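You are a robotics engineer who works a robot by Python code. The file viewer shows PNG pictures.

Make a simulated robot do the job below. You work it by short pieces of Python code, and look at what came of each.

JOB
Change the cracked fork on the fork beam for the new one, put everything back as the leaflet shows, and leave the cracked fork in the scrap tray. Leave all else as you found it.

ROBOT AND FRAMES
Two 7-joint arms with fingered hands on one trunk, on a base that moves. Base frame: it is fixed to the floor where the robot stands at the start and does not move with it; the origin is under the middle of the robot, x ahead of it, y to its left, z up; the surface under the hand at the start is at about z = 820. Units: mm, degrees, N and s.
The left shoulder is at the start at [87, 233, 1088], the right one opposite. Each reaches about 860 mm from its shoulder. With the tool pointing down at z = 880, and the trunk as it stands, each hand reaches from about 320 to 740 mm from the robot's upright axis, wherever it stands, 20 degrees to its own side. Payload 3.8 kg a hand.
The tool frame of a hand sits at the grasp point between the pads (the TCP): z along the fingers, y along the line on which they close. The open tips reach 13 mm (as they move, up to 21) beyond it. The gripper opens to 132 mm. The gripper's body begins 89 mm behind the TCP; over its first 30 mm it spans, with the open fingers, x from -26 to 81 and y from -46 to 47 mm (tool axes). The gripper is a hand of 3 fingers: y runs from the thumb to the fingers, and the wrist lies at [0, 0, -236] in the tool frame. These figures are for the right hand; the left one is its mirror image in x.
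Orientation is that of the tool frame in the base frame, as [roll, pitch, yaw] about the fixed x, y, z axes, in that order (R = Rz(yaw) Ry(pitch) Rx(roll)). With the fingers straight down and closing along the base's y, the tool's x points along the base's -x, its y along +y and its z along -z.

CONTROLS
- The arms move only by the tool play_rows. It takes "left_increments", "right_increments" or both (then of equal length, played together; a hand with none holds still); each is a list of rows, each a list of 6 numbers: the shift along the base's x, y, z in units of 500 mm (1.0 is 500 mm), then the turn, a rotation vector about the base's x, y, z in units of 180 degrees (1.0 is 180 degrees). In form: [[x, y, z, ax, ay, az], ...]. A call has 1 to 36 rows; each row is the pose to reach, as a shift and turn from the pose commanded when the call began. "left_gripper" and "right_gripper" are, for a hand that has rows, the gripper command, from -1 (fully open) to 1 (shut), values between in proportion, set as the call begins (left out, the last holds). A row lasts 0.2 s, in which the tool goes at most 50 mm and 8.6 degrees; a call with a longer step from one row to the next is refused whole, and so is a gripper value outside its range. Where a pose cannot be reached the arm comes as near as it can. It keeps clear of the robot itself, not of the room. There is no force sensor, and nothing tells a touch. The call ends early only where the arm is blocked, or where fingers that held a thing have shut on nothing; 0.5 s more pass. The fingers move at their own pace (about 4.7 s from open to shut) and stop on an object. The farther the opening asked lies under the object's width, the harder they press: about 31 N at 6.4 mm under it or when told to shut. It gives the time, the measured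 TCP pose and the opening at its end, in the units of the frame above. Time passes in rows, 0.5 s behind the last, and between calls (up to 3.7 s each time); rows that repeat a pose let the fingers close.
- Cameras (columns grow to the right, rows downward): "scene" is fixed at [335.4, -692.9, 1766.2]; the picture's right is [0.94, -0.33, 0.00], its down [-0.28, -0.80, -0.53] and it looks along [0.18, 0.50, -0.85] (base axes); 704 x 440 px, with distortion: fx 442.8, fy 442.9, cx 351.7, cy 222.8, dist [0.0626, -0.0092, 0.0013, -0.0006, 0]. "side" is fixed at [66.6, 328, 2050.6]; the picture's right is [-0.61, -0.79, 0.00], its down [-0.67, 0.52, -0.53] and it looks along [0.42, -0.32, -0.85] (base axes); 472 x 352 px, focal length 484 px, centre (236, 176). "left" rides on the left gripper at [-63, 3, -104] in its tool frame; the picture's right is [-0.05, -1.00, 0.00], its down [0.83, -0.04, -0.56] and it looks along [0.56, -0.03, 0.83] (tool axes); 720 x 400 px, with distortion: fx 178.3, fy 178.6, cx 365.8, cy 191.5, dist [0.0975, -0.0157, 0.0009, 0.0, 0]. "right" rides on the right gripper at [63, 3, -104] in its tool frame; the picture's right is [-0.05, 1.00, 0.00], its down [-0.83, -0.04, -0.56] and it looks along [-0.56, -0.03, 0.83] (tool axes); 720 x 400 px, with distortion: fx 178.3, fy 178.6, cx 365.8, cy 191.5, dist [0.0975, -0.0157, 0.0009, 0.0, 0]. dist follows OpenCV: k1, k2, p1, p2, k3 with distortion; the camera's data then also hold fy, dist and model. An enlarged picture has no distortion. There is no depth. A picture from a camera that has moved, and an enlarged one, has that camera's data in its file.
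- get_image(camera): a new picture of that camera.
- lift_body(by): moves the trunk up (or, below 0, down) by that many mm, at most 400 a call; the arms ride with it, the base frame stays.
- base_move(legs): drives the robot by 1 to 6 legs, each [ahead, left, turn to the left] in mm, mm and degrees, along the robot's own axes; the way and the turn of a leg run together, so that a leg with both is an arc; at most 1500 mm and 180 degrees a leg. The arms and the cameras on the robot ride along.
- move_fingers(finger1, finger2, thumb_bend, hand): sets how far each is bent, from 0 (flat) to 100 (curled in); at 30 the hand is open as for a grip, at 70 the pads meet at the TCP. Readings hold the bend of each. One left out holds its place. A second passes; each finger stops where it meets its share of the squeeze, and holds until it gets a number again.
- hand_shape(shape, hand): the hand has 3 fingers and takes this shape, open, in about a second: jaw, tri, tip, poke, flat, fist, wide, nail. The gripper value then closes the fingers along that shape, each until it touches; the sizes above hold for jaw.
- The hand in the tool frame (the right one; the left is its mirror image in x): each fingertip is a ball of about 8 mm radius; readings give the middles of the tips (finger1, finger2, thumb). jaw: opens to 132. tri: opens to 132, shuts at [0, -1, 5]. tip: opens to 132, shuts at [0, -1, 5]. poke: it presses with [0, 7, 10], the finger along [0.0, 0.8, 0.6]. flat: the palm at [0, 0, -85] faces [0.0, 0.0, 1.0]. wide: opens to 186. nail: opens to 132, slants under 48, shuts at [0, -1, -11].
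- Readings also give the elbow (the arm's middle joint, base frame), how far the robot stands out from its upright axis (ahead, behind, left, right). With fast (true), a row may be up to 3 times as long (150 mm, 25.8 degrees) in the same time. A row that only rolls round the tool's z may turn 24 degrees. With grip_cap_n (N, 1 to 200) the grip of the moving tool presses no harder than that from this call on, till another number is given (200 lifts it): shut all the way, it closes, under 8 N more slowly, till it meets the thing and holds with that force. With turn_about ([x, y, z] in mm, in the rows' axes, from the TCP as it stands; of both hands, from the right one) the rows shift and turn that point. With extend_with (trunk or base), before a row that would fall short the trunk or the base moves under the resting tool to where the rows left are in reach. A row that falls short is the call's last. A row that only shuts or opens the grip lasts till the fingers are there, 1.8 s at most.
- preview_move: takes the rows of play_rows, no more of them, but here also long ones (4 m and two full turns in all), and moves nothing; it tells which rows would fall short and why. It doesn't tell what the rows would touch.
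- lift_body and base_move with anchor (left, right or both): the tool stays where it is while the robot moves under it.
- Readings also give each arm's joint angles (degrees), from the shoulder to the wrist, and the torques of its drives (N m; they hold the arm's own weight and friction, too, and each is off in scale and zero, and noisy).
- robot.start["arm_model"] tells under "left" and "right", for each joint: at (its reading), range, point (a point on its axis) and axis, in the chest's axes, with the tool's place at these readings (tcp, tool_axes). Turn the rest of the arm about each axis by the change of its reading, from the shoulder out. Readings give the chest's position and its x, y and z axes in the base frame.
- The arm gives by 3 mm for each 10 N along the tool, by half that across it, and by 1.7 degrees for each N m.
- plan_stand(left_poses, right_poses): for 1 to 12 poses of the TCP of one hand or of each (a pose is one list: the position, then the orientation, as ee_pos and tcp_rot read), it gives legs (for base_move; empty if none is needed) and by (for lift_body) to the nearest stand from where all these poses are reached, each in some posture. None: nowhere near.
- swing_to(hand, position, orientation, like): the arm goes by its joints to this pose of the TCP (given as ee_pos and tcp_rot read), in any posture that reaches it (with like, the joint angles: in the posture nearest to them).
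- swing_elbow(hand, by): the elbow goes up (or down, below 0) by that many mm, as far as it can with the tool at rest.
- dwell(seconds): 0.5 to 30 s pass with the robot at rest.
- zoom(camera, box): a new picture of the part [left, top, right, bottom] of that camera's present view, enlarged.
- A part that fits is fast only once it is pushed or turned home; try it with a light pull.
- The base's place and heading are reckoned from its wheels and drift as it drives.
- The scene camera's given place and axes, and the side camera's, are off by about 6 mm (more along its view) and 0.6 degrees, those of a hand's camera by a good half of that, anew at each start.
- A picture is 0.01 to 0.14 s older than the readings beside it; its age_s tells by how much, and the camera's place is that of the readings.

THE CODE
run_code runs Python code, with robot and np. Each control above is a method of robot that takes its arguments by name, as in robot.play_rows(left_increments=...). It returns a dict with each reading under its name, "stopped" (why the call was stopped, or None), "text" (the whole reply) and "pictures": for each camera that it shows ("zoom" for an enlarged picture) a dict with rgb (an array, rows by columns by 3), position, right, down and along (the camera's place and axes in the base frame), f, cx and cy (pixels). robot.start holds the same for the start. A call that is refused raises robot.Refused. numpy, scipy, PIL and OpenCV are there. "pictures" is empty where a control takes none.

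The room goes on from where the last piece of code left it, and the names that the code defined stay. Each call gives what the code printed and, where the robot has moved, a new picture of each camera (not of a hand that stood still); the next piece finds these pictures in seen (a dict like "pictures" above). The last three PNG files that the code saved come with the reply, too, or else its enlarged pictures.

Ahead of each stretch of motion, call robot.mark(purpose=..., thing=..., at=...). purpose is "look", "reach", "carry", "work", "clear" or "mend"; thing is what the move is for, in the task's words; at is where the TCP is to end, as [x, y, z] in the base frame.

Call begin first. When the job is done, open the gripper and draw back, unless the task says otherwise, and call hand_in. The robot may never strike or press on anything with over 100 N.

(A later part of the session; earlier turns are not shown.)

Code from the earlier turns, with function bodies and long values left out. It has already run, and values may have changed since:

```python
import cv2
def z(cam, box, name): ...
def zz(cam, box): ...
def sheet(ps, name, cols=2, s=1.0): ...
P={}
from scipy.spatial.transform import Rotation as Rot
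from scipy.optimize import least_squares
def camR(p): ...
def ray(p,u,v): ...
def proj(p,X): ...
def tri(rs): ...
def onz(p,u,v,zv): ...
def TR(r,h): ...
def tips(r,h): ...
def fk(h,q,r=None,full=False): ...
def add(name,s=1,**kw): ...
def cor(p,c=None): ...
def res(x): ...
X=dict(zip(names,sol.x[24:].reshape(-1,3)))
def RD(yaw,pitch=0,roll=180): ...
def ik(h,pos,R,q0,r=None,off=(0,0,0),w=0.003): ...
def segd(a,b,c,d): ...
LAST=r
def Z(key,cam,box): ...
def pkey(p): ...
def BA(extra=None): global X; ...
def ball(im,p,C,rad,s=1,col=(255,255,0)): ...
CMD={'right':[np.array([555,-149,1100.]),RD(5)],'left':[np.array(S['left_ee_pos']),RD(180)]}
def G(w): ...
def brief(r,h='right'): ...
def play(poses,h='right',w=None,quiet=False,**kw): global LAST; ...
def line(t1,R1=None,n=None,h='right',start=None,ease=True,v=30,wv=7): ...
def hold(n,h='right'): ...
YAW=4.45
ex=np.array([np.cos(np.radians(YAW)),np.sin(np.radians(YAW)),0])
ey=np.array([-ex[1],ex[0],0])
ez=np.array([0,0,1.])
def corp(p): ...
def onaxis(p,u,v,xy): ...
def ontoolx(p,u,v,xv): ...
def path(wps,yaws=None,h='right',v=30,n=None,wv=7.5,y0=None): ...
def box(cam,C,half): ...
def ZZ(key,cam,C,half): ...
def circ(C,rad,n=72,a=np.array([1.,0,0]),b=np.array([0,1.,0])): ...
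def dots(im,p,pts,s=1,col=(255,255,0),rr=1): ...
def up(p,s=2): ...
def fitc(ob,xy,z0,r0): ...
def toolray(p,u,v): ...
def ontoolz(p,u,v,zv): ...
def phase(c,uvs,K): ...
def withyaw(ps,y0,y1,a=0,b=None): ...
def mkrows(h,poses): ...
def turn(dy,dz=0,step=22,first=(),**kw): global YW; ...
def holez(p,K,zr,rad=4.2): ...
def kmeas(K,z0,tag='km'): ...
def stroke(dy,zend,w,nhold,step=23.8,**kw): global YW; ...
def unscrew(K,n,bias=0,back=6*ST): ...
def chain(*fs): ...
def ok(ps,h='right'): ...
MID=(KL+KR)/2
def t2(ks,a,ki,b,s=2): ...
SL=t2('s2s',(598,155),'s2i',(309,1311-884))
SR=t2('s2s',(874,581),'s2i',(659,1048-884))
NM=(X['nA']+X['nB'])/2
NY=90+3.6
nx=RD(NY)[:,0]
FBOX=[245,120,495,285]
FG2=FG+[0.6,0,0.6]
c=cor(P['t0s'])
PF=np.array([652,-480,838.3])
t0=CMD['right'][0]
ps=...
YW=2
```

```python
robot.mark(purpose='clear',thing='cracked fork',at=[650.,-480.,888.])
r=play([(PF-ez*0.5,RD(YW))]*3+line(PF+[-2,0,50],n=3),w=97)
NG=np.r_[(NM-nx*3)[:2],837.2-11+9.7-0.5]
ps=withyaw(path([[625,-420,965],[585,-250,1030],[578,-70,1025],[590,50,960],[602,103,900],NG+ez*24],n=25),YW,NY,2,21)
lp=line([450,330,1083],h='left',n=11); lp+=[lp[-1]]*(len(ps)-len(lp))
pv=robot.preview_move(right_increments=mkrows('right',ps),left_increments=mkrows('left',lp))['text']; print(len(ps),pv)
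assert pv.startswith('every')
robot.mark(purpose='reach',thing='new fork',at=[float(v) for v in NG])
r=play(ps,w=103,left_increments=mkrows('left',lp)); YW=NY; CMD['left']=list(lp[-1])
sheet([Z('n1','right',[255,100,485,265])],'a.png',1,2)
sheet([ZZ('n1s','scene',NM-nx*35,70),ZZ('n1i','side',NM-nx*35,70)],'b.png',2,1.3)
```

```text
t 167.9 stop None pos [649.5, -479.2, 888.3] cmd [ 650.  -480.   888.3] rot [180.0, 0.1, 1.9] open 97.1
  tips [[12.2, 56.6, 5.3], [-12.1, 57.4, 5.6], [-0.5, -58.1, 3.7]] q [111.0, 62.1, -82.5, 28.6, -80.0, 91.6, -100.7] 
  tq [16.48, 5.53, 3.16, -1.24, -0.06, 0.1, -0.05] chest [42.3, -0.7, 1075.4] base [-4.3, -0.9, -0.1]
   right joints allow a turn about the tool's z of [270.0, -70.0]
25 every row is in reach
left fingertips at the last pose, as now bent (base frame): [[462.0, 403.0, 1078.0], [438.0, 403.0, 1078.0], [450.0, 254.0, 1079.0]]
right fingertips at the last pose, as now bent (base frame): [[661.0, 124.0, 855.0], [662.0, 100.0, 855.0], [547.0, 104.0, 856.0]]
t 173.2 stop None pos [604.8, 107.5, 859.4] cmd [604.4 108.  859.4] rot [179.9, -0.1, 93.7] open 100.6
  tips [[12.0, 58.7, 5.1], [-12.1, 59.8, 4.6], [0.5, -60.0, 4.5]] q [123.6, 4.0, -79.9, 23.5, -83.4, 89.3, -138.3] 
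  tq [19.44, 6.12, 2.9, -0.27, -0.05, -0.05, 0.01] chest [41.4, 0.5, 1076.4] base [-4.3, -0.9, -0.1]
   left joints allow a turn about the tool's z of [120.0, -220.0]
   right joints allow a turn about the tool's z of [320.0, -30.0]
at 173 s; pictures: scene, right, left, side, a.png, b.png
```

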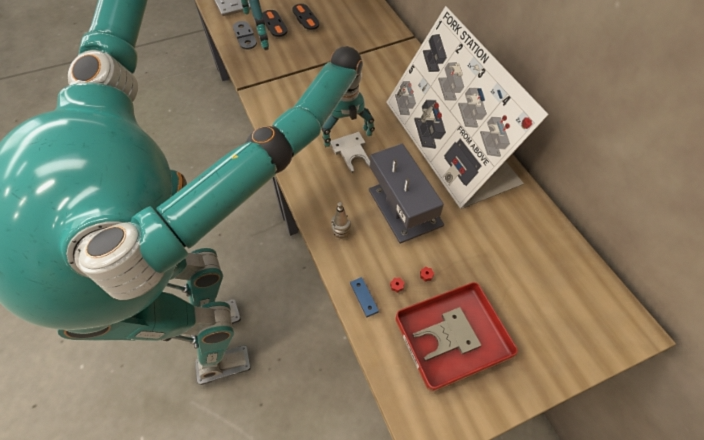

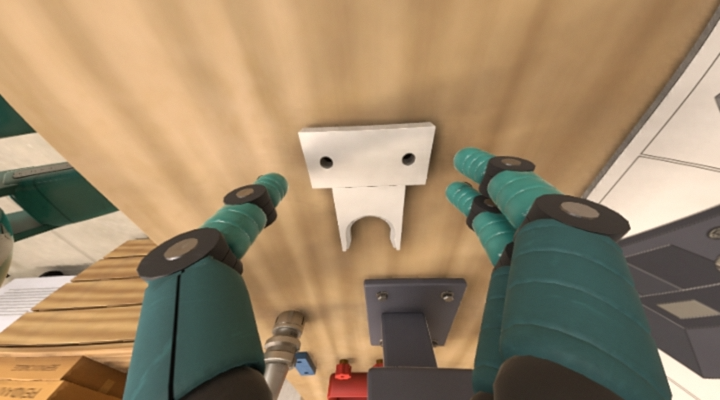

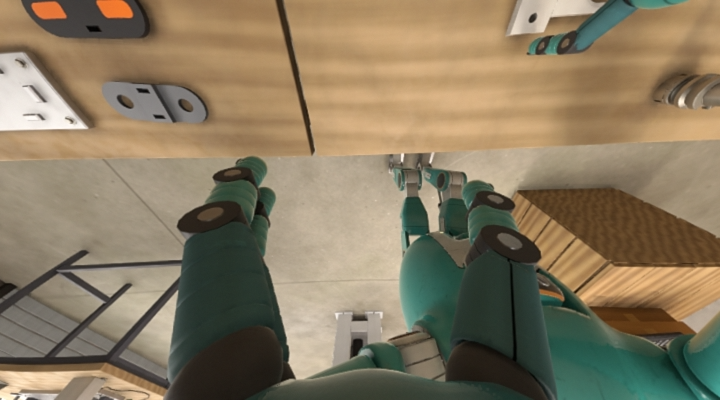

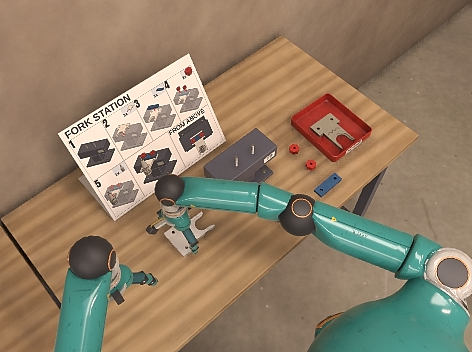

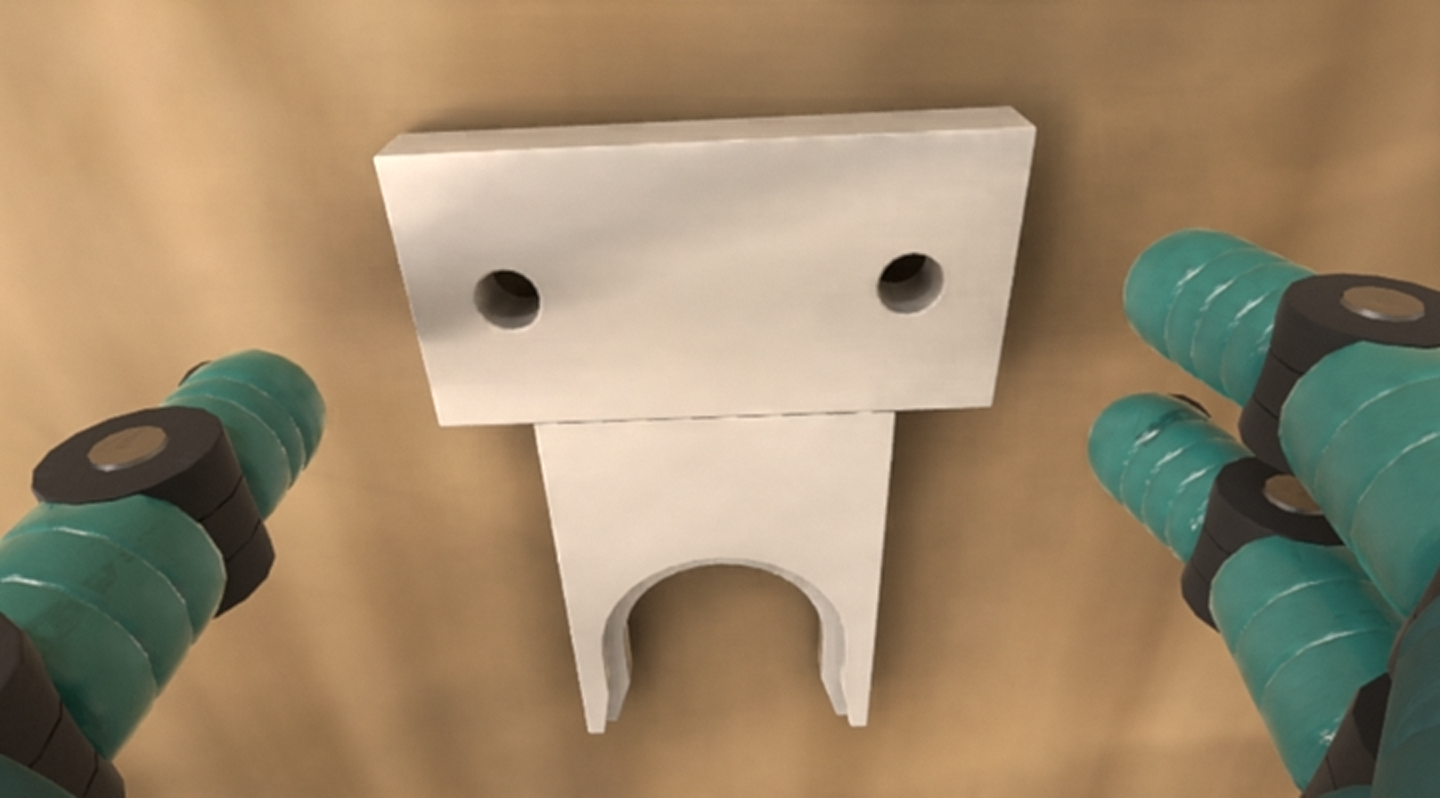

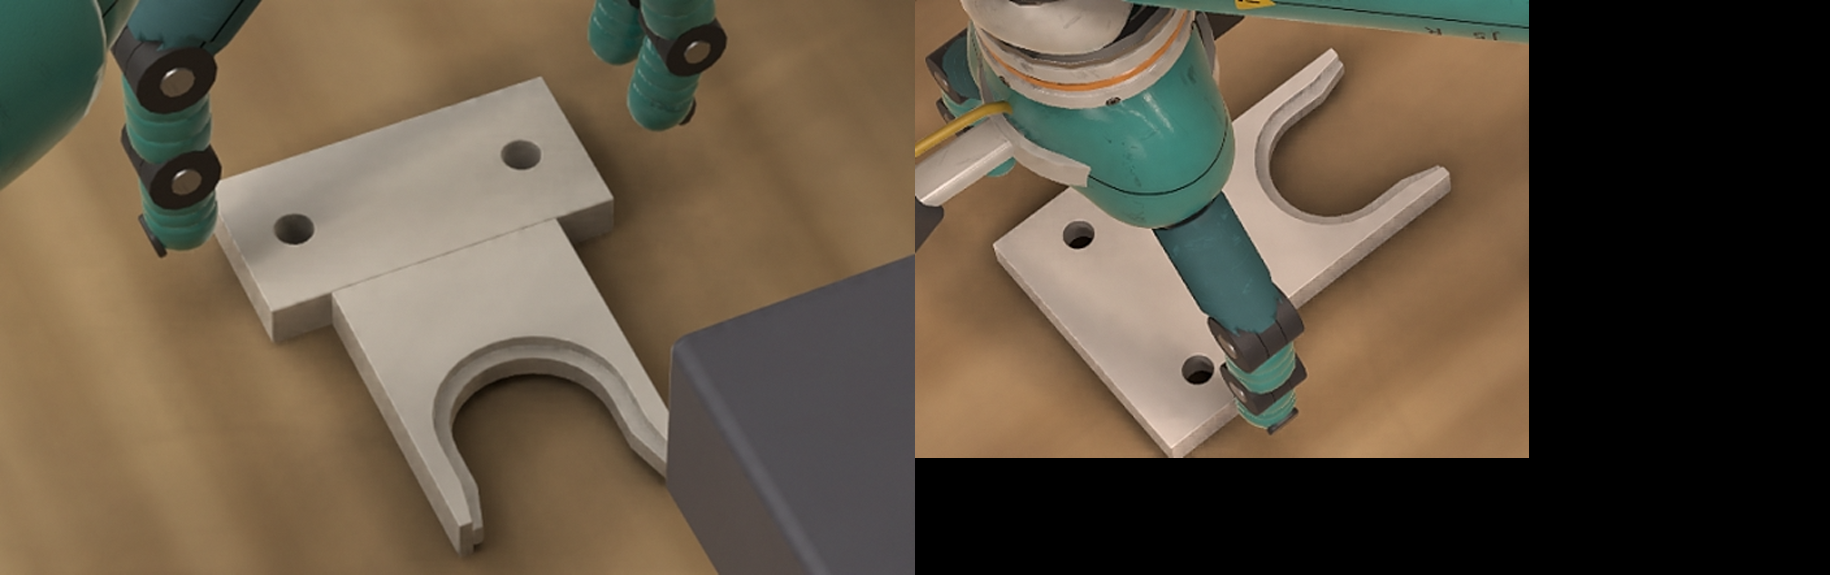

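```python
Rn=Rot.from_euler('z',NY,degrees=True).as_matrix()
for n in ['nA','nB','nBA','nBB','nFA','nFB','ntA','ntB']: print(n,Rn.T@(X[n]-NM))
FM=dict(hL=(0,30,0),hR=(0,-30,0),BL=(21.6,44.8,0),BR=(21.6,-44.8,0),FL=(-22,44.8,0),FR=(-22,-44.8,0),nL=(-22,29.35,0),nR=(-22,-29.35,0),tL=(-99.5,29.35,0),tR=(-99.5,-29.35,0))
def pnp(M,obs,t0,yaw0):
    def f(x):
        R=Rot.from_euler('xyz',x[3:],degrees=True).as_matrix(); r=[]
        for k,s,o in obs:
            q=cor(P[k])
            for n,uv in o.items(): r+=list(proj(q,R@np.array(M[n])+x[:3])-np.array(uv)/s)
        return r
    s=least_squares(f,np.r_[t0,0,0,yaw0]); x=s.x
    t,R=TR(P[obs[0][0]]['r'],'right'); Ro=Rot.from_euler('xyz',x[3:],degrees=True).as_matrix()
    F=np.diag([1,-1,-1.])
    print('base',x[:3],np.round(x[3:],2).tolist(),'rms',round(float(np.sqrt(np.mean(s.fun**2))),2),'| in tool',R.T@(x[:3]-t),np.round(Rot.from_matrix(F@R.T@Ro).as_euler('xyz',degrees=True),2).tolist())
    return x[:3],Ro,R.T@(x[:3]-t),R.T@Ro
pnp(FM,[('n1',2,dict(hL=(506.5,299),hR=(910.5,283),BL=(374,157),BR=(1036,126),FL=(440,425),FR=(992,405),nL=(535,424),nR=(895,411),tL=(589,732),tR=(866,724)))],NM,NY)
pnp(FM,[('f1',2,dict(BL=(337,117),BR=(1077,82),nL=(520,398),nR=(914,386),tL=(582,712),tR=(881,703)))],MID,YAW)
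pnp(FM,[('f2',2,dict(BL=(302,149),BR=(1086,112),nL=(502,436),nR=(913,423),tL=(571,748),tR=(880,740)))],MID,YAW)
pnp(FM,[('f3',2,dict(BL=(303,949-798),BR=(1088,912-798),FL=(394,1232-798),nL=(503,1232-798),nR=(913,1219-798),tL=(572,1537-798),tR=(879,1530-798)))],MID,YAW);
```

```text
nA [ 0. 30. -0.]
nB [ -0. -30.   0.]
nBA [21.4 44.8  0.1]
nBB [ 21.5 -44.7   0. ]
nFA [-22.   44.8   0. ]
nFB [-22.2 -44.8   0. ]
ntA [-99.8  29.4   0. ]
ntB [-99.3 -29.4   0. ]
base [602.5 110.5 836.7] [0.02, 0.21, 93.56] rms 0.39 | in tool [ 3.1 -2.1 22.7] [0.12, 0.31, -0.14]
base [ 644.2 -143.6  966.5] [0.11, 0.21, 4.6] rms 0.47 | in tool [3.5 0.6 6.5] [0.11, 0.21, -0.1]
base [ 644.4 -142.8  968.2] [0.01, -0.12, 4.66] rms 0.46 | in tool [ 2.2 -1.1 -2.4] [0.01, -0.12, -0.14]
base [ 645.3 -141.5  982.8] [-0.31, -1.21, 4.71] rms 0.6 | in tool [ 2.6 -1.9 -1.9] [-0.31, -1.21, 0.01]
at 173 s; pictures: none, as the robot has not moved
```

```python
NG2=np.array([603.3,107.9,834.7])
r=play(line(NG2,n=4))
r=play(hold(4),w=0,grip_cap_n=16)
Z('n2','right',FBOX)
robot.mark(purpose='carry',thing='new fork',at=[float(v) for v in FG2])
r=play(line(NG2+ez*24,n=3,ease=False))
Z('n3','right',FBOX)
sheet([P['n2'],P['n3']],'a.png',1,2)
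```

```text
t 174.4 stop None pos [603.3, 106.3, 834.2] cmd [603.3 107.9 834.7] rot [179.9, -0.1, 93.7] open 100.6
  tips [[12.0, 58.7, 5.1], [-12.1, 59.8, 4.6], [0.5, -60.0, 4.5]] q [121.2, 3.8, -80.7, 24.6, -84.2, 87.1, -137.6] 
  tq [19.85, 5.31, 3.03, -0.44, 0.05, 0.08, 0.01] chest [41.4, 0.5, 1076.4] base [-4.3, -0.9, -0.1]
   right joints allow a turn about the tool's z of [320.0, -30.0]
t 176.4 stop None pos [603.1, 106.5, 834.7] cmd [603.3 107.9 834.7] rot [179.9, -0.2, 93.7] open 81.8
  tips [[11.8, 47.3, 5.3], [-12.1, 49.3, 4.5], [0.1, -53.5, 3.6]] q [121.3, 3.8, -80.6, 24.5, -84.2, 87.1, -137.6] 
  tq [19.22, 4.97, 2.89, -0.44, -0.07, 0.03, -0.05] chest [41.4, 0.5, 1076.4] base [-4.3, -0.9, -0.1]
   right joints allow a turn about the tool's z of [320.0, -30.0]
t 177.4 stop None pos [603.9, 107.7, 859.1] cmd [603.3 107.9 858.7] rot [179.9, -0.2, 93.7] open 81.8
  tips [[11.8, 47.3, 5.3], [-12.1, 49.3, 4.5], [0.1, -53.5, 3.6]] q [123.4, 4.5, -79.9, 24.8, -83.5, 89.1, -137.5] 
  tq [20.07, 5.47, 3.35, -0.86, 0.05, 0.09, -0.07] chest [41.4, 0.5, 1076.4] base [-4.3, -0.9, -0.1]
   right joints allow a turn about the tool's z of [320.0, -30.0]
at 177 s; pictures: scene, right, side, a.png
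```

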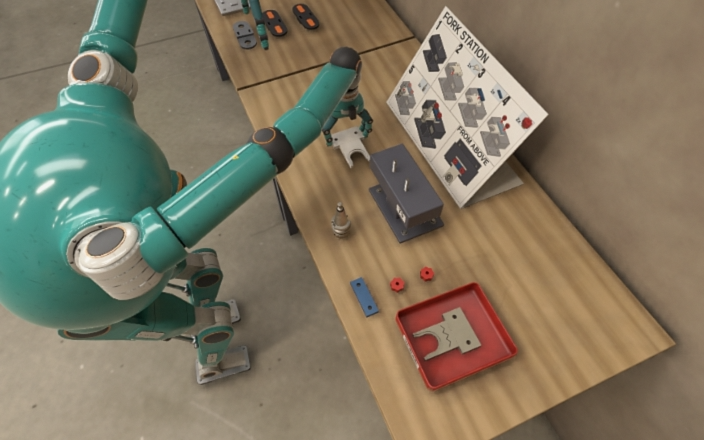

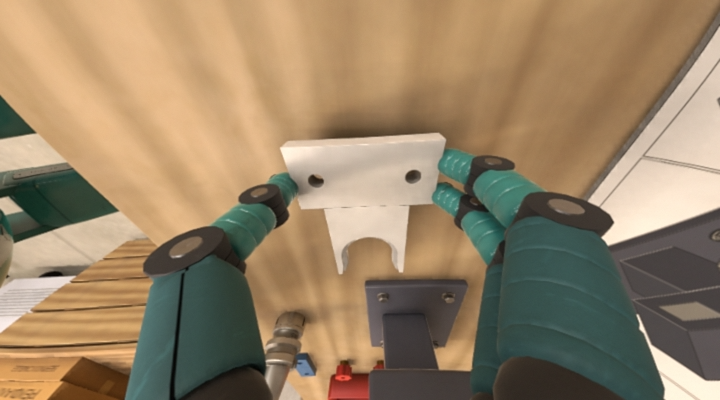

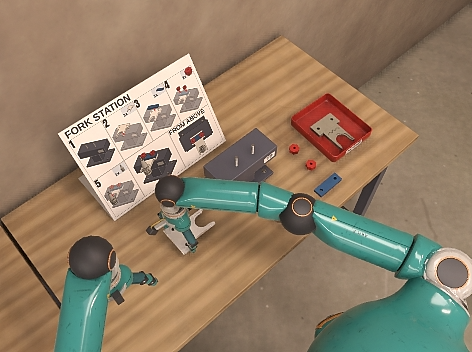

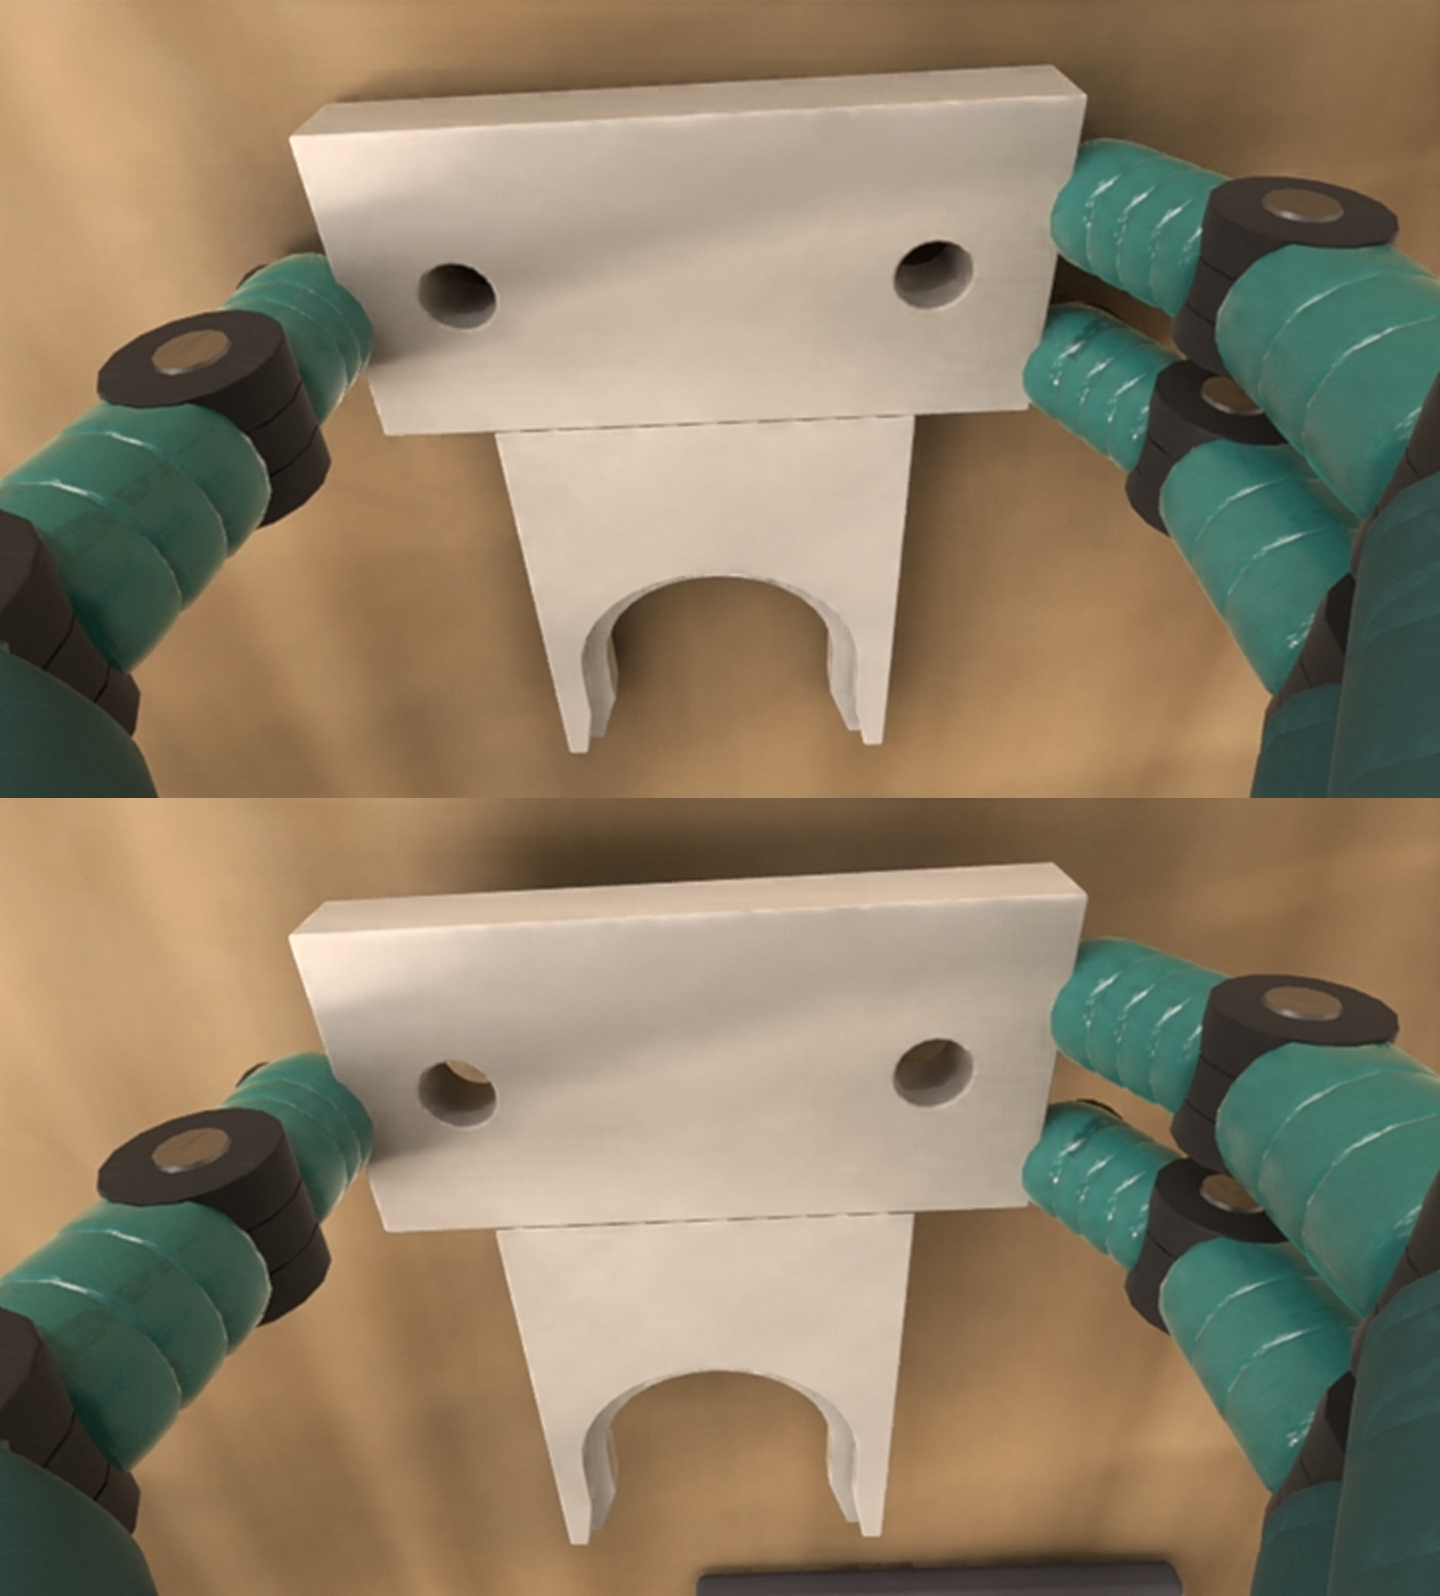

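```python
o=dict(hL=(457,1093),hR=(933,1072.5),BL=(289,936),BR=(1088,894),FL=(385,1231),FR=(1027,1206),nL=(496,1231),nR=(914,1213),tL=(570,1543),tR=(881,1535))
_,_,ft,fR=pnp(FM,[('n3',2,{k:(u,v-798) for k,(u,v) in o.items()})],NM,NY)
def Rz(a): return Rot.from_euler('z',a,degrees=True).as_matrix()
def toolfor(pos,Ro,ft,fR):
    R=Ro@fR.T; return np.array(pos)-R@ft,R
SY=4.55
FT,FR_=toolfor(np.r_[MID[:2],1010.0],Rz(SY),ft,fR)
print(FT,Rot.from_matrix(FR_).as_euler('xyz',degrees=True))
def withrot(ps,R1,a=0,b=None):
    n=len(ps); b=b or n; R0=CMD['right'][1]; rv=Rot.from_matrix(R1@R0.T).as_rotvec()
    return [(t,Rot.from_rotvec(rv*np.clip((i+1-a)/(b-a),0,1)).as_matrix()@R0) for i,(t,_) in enumerate(ps)]
ps=withrot(path([[598,95,915],[595,50,990],[615,-40,1028],[638,-130,1026],FT],n=19),FR_,0,12)
ok(ps)
r=play(ps); YW=Rot.from_matrix(FR_).as_euler('xyz',degrees=True)[2]
sheet([Z('n4','right',FBOX)],'a.png',1,2)
sheet([ZZ('n4s','scene',MID-ex*30,65),ZZ('n4i','side',MID-ex*30,65)],'b.png',1,2)
```

```text
base [600.9 110.4 861.3] [-0.17, -0.56, 94.14] rms 0.52 | in tool [ 2.9 -2.8 -2.2] [-0.06, -0.37, 0.44]
[ 642.1 -146.1 1007.9] [-179.9    0.4    4.1]
t 181.5 stop None pos [642.2, -146.4, 1008.1] cmd [ 642.1 -146.1 1007.9] rot [-179.8, 0.4, 4.4] open 81.7
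  tips [[11.8, 47.3, 5.3], [-12.1, 49.3, 4.5], [0.1, -53.5, 3.6]] q [128.5, 44.5, -80.0, 51.1, -77.2, 101.3, -58.6] 
  tq [19.08, 5.04, 5.05, -0.57, -0.02, -0.01, -0.04] chest [40.7, -1.6, 1076.8] base [-4.3, -0.9, -0.1]
   right joints allow a turn about the tool's z of [230.0, -110.0]
at 182 s; pictures: scene, right, side, a.png, b.png
```

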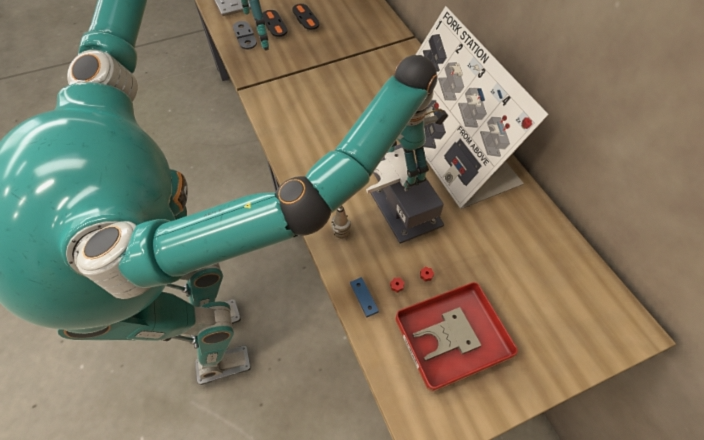

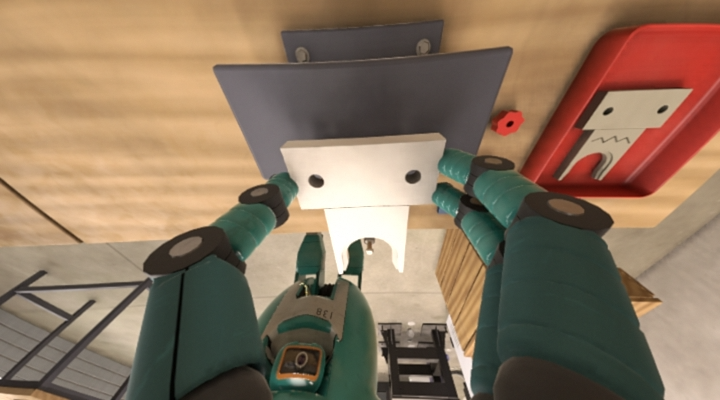

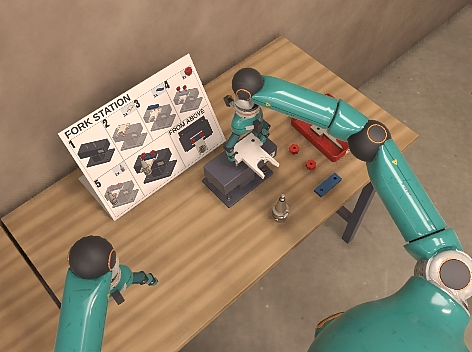

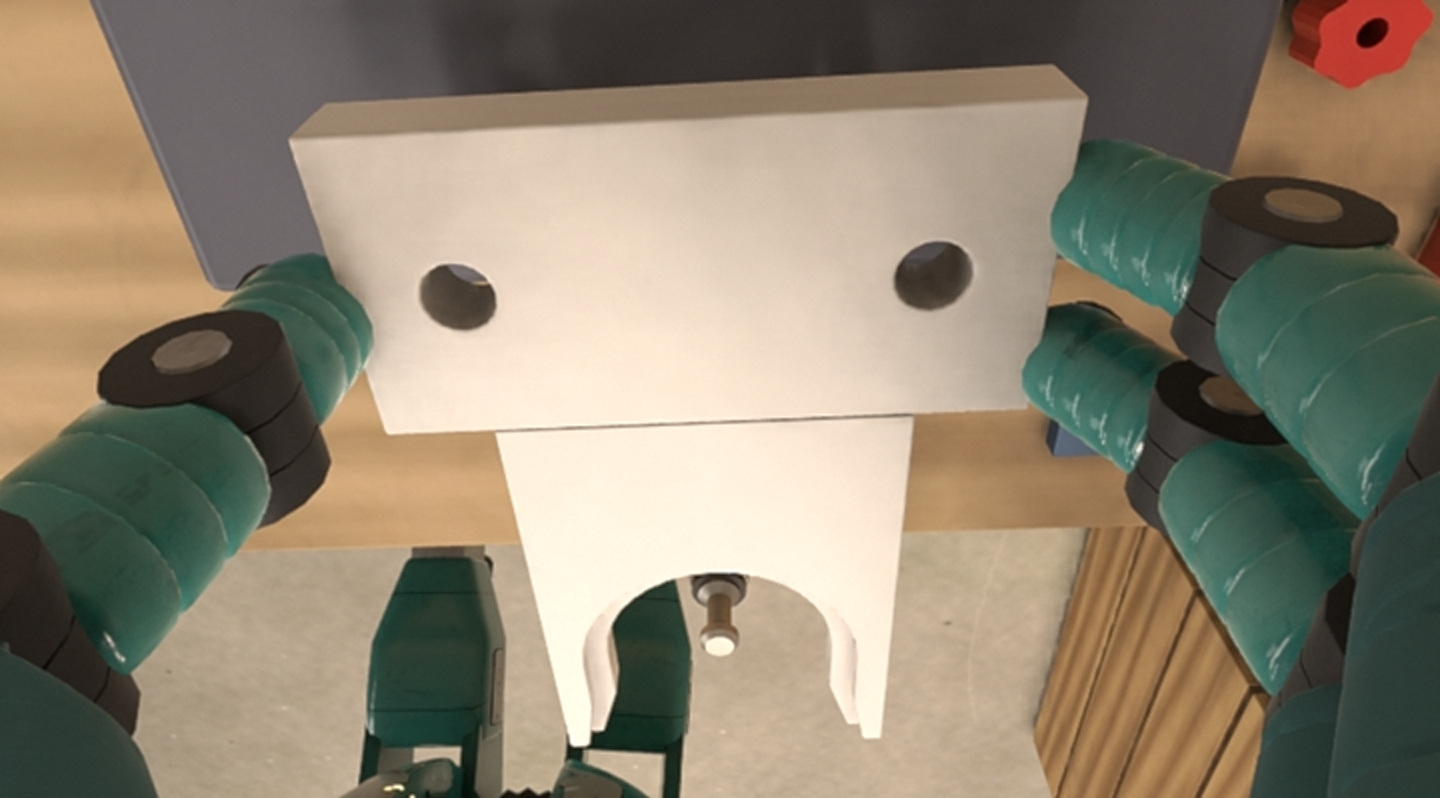

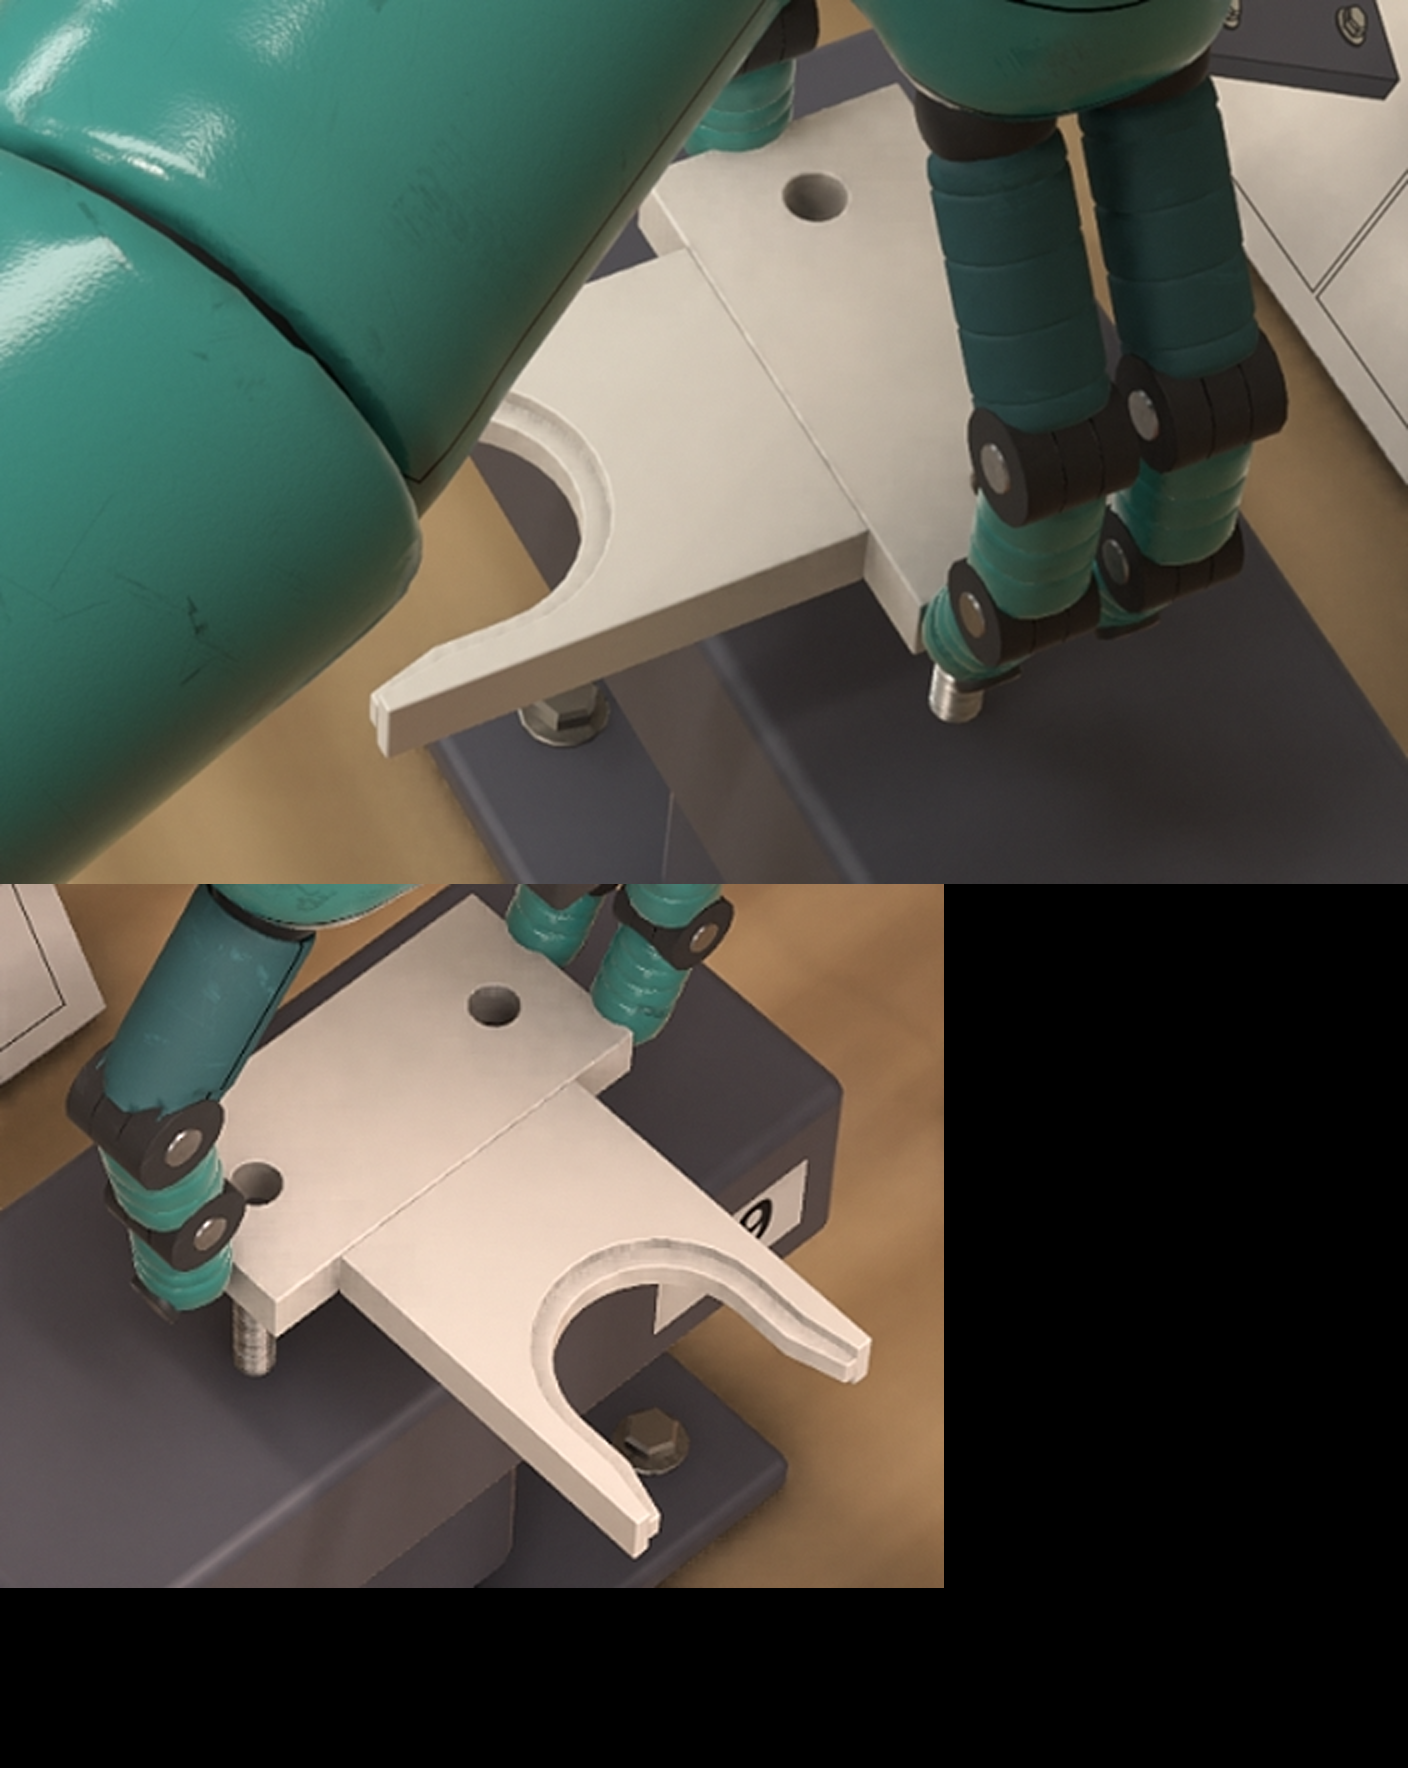

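```python
def sh(o,dy,dx=0): return {k:(u-dx,v-dy) for k,(u,v) in o.items()}
A=pnp(FM,[('n4s',2,dict(hL=(815,197),BL=(897,84),nL=(690,248),nR=(868,531),tR=(389,711))),
          ('n4i',2,sh(dict(hR=(494,1005.5),hL=(257,1184),BR=(473,894),FL=(276,1302),nL=(342,1257),nR=(576,1081),FR=(632,1032),tL=(637,1521),tR=(871,1339)),884))],MID,YAW)
print('old fork at rest:')
B=pnp(FM,[('f0s',2,dict(BL=(946,96),BR=(1233,531),FL=(687,190),FR=(965,634),nL=(730,266),nR=(914,555),tR=(428,740),tL=(256,439))),
          ('f0i',2,sh(dict(BL=(76,1178),BR=(431,912),FL=(235,1322),nL=(300,1277),nR=(533,1100),FR=(589,1051),tL=(591,1543),tR=(823,1360)),884))],MID,YAW)
print((SL[0]+SR[0])/2)
```

```text
base [ 646.  -144.5 1011.4] [0.19, -0.1, 4.71] rms 0.62 | in tool [ 3.9 -1.6 -3.4] [-0.02, -0.5, 0.31]
old fork at rest:
base [ 644.4 -143.2  967.6] [-0.21, -0.12, 4.62] rms 0.62 | in tool [ 179.6  172.6 -133.4] [-0.21, -0.32, -89.68]
[ 644.7 -143.1  994.8]
at 182 s; pictures: none, as the robot has not moved
```

```python
def track(k0,k1,uv,s=2,hw=22,sr=90):
    a=cv2.cvtColor(P[k0]['rgb'],cv2.COLOR_RGB2GRAY).astype(np.float32); b=cv2.cvtColor(P[k1]['rgb'],cv2.COLOR_RGB2GRAY).astype(np.float32)
    u,v=int(round(uv[0]/s)),int(round(uv[1]/s)); T=a[v-hw:v+hw+1,u-hw:u+hw+1]
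    m=cv2.matchTemplate(b,T,cv2.TM_CCOEFF_NORMED); _,mx,_,(x,y)=cv2.minMaxLoc(m)
    dx=0.5*(m[y,x-1]-m[y,x+1])/(m[y,x-1]-2*m[y,x]+m[y,x+1]); dy=0.5*(m[y-1,x]-m[y+1,x])/(m[y-1,x]-2*m[y,x]+m[y+1,x])
    return np.array([x+dx+hw-u,y+dy+hw-v]),mx
def disp(items):
    ds=[track(k0,k1,uv,hw=hw) for k0,k1,uv,Xp,hw in items]
    def f(d): return np.concatenate([proj(cor(P[k1]),Xp+d)-proj(cor(P[k0]),Xp)-dd[0] for (k0,k1,uv,Xp,hw),dd in zip(items,ds)])
    s=least_squares(f,np.zeros(3)); print('match',[round(float(d[1]),2) for d in ds],'res',np.round(s.fun,2).tolist()); return s.x
r=play(line(CMD['right'][0]+[-1.4,1.3,-3.5],n=2,ease=False))
ZZ('n5s','scene',MID-ex*30,65);ZZ('n5i','side',MID-ex*30,65)
d=disp([('n4s','n5s',(815,197),A[0]+ey*30,20),('n4i','n5i',(494,121.5),A[0]-ey*30,16)])
print(A[0]+d)
sheet([Z('n5','right',FBOX)],'a.png',1,2)
```

```text
t 182.2 stop None pos [641.3, -145.4, 1005.2] cmd [ 640.7 -144.8 1004.4] rot [-179.8, 0.2, 4.3] open 81.7
  tips [[11.8, 47.3, 5.3], [-12.1, 49.3, 4.5], [0.1, -53.5, 3.6]] q [128.2, 44.9, -79.9, 52.2, -77.2, 100.8, -57.8] 
  tq [18.95, 4.07, 5.31, -0.7, 0.03, 0.02, 0.02] chest [40.7, -1.6, 1076.8] base [-4.3, -0.9, -0.1]
   right joints allow a turn about the tool's z of [230.0, -110.0]
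match [0.99, 0.99] res [-0.19, 0.13, -0.18, -0.22]
[ 644.9 -143.6 1008. ]
at 182 s; pictures: scene, right, side, a.png
```

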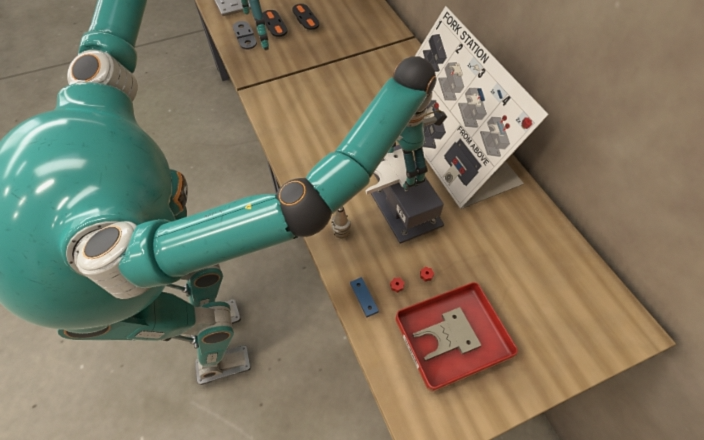

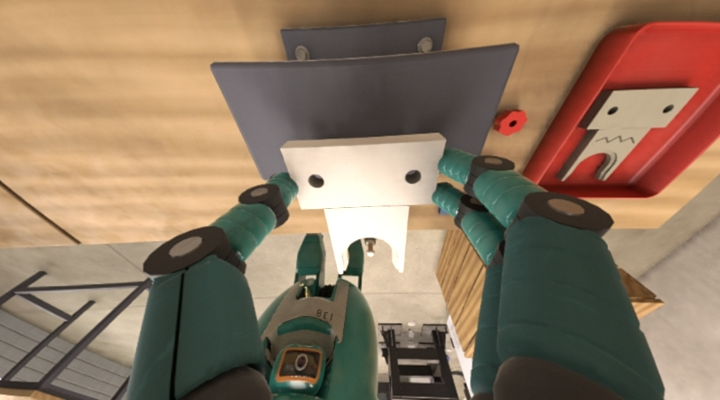

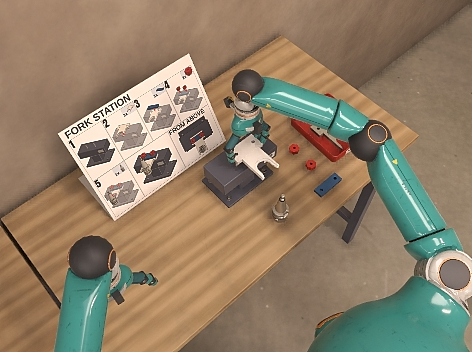

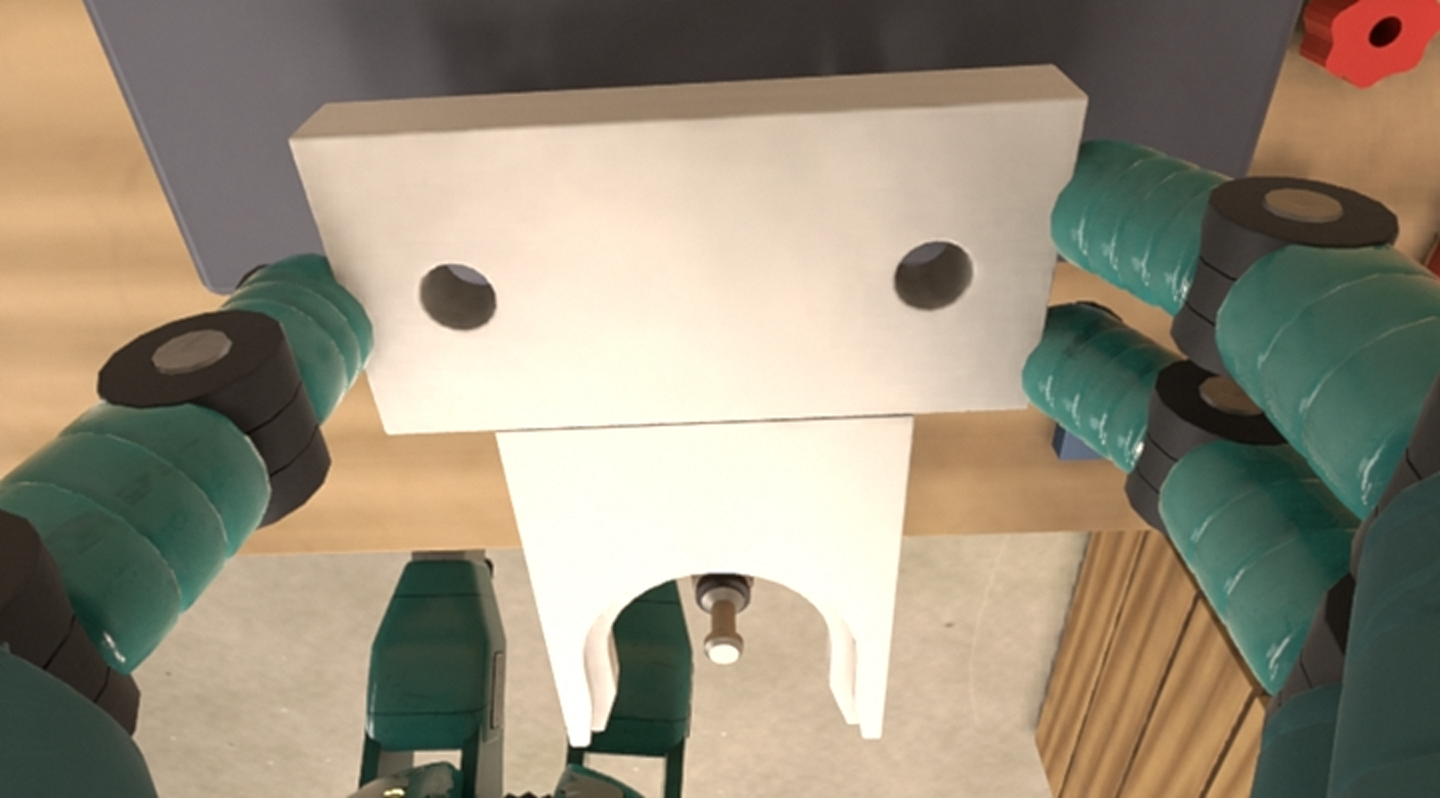

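```python
t0=CMD['right'][0]+[-0.3,0.4,0]; R0=CMD['right'][1]
r=play([(t0-ez*k,R0) for k in (1,3,5,7.5)])
ZZ('n6s','scene',MID-ex*30,65);ZZ('n6i','side',MID-ex*30,65)
d=disp([('n4s','n6s',(868,531),A[0]+A[1]@FM['nR'],20),('n4i','n6i',(342,373),A[0]+A[1]@FM['nL'],16)])
print(A[0]+d)
sheet([Z('n6','right',FBOX)],'a.png',1,2)
```

```text
t 183.3 stop None pos [641.1, -144.2, 998.3] cmd [ 640.4 -144.4  996.9] rot [-179.8, 0.4, 4.4] open 81.7
  tips [[11.8, 47.3, 5.3], [-12.1, 49.3, 4.5], [0.1, -53.5, 3.6]] q [127.4, 45.2, -80.0, 53.3, -77.4, 100.1, -57.3] 
  tq [19.73, 3.94, 5.5, -1.04, 0.04, 0.0, -0.03] chest [40.7, -1.6, 1076.8] base [-4.3, -0.9, -0.1]
   right joints allow a turn about the tool's z of [230.0, -110.0]
match [0.99, 0.98] res [-0.06, 0.05, -0.06, -0.08]
[ 644.2 -143.3  999.9]
at 183 s; pictures: scene, right, side, a.png
```

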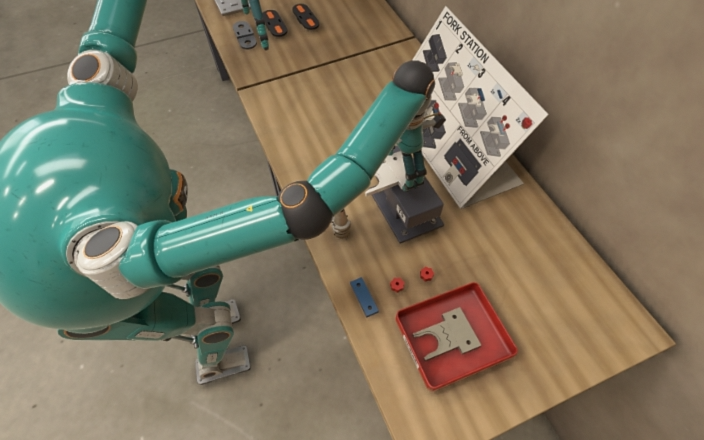

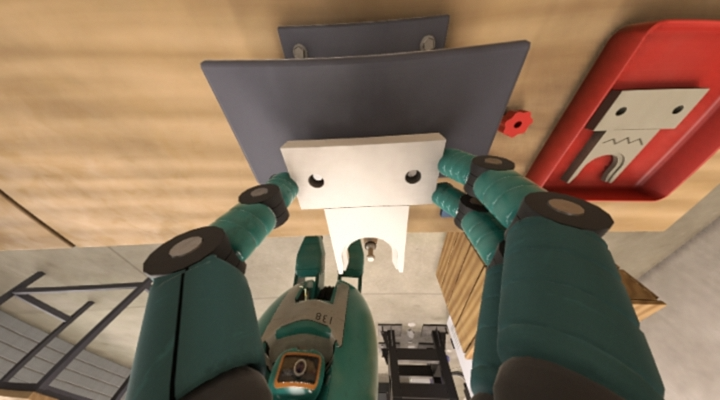

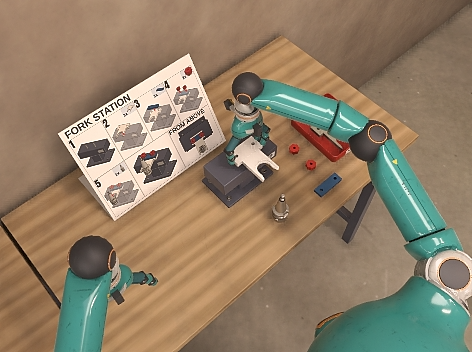

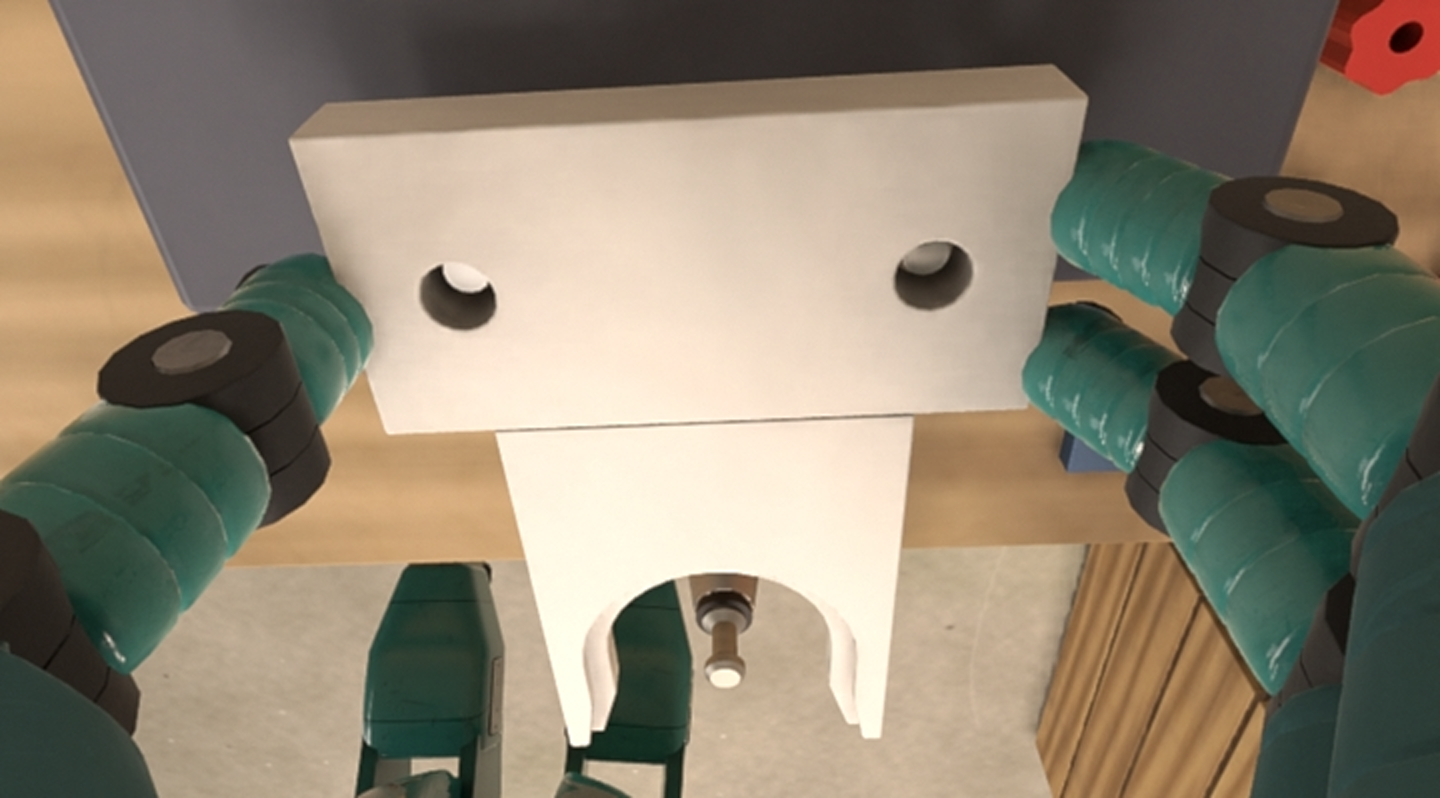

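```python
r=play(line(CMD['right'][0]+[0.3,0.1,-33.2],n=7))
ZZ('n7s','scene',MID-ex*30,65);ZZ('n7i','side',MID-ex*30,65)
d=disp([('n4s','n7s',(868,531),A[0]+A[1]@FM['nR'],14),('n4i','n7i',(342,373),A[0]+A[1]@FM['nL'],12)])
print(A[0]+d)
sheet([Z('n7','right',FBOX),P['n7s'],P['n7i']],'a.png',2,1.3)
```

```text
t 184.9 stop None pos [640.9, -144.1, 964.8] cmd [ 640.7 -144.3  963.7] rot [-179.8, 0.4, 4.3] open 81.7
  tips [[11.8, 47.3, 5.3], [-12.1, 49.3, 4.5], [0.1, -53.5, 3.6]] q [124.3, 45.8, -80.3, 56.6, -78.3, 96.8, -55.8] 
  tq [17.77, 4.71, 5.31, -0.47, 0.02, -0.19, 0.02] chest [40.7, -1.5, 1076.8] base [-4.3, -0.9, -0.1]
   right joints allow a turn about the tool's z of [230.0, -110.0]
match [0.99, 0.98] res [-0.08, 0.06, -0.08, -0.09]
[ 644.8 -142.2  967.4]
at 185 s; pictures: scene, right, side, a.png
```

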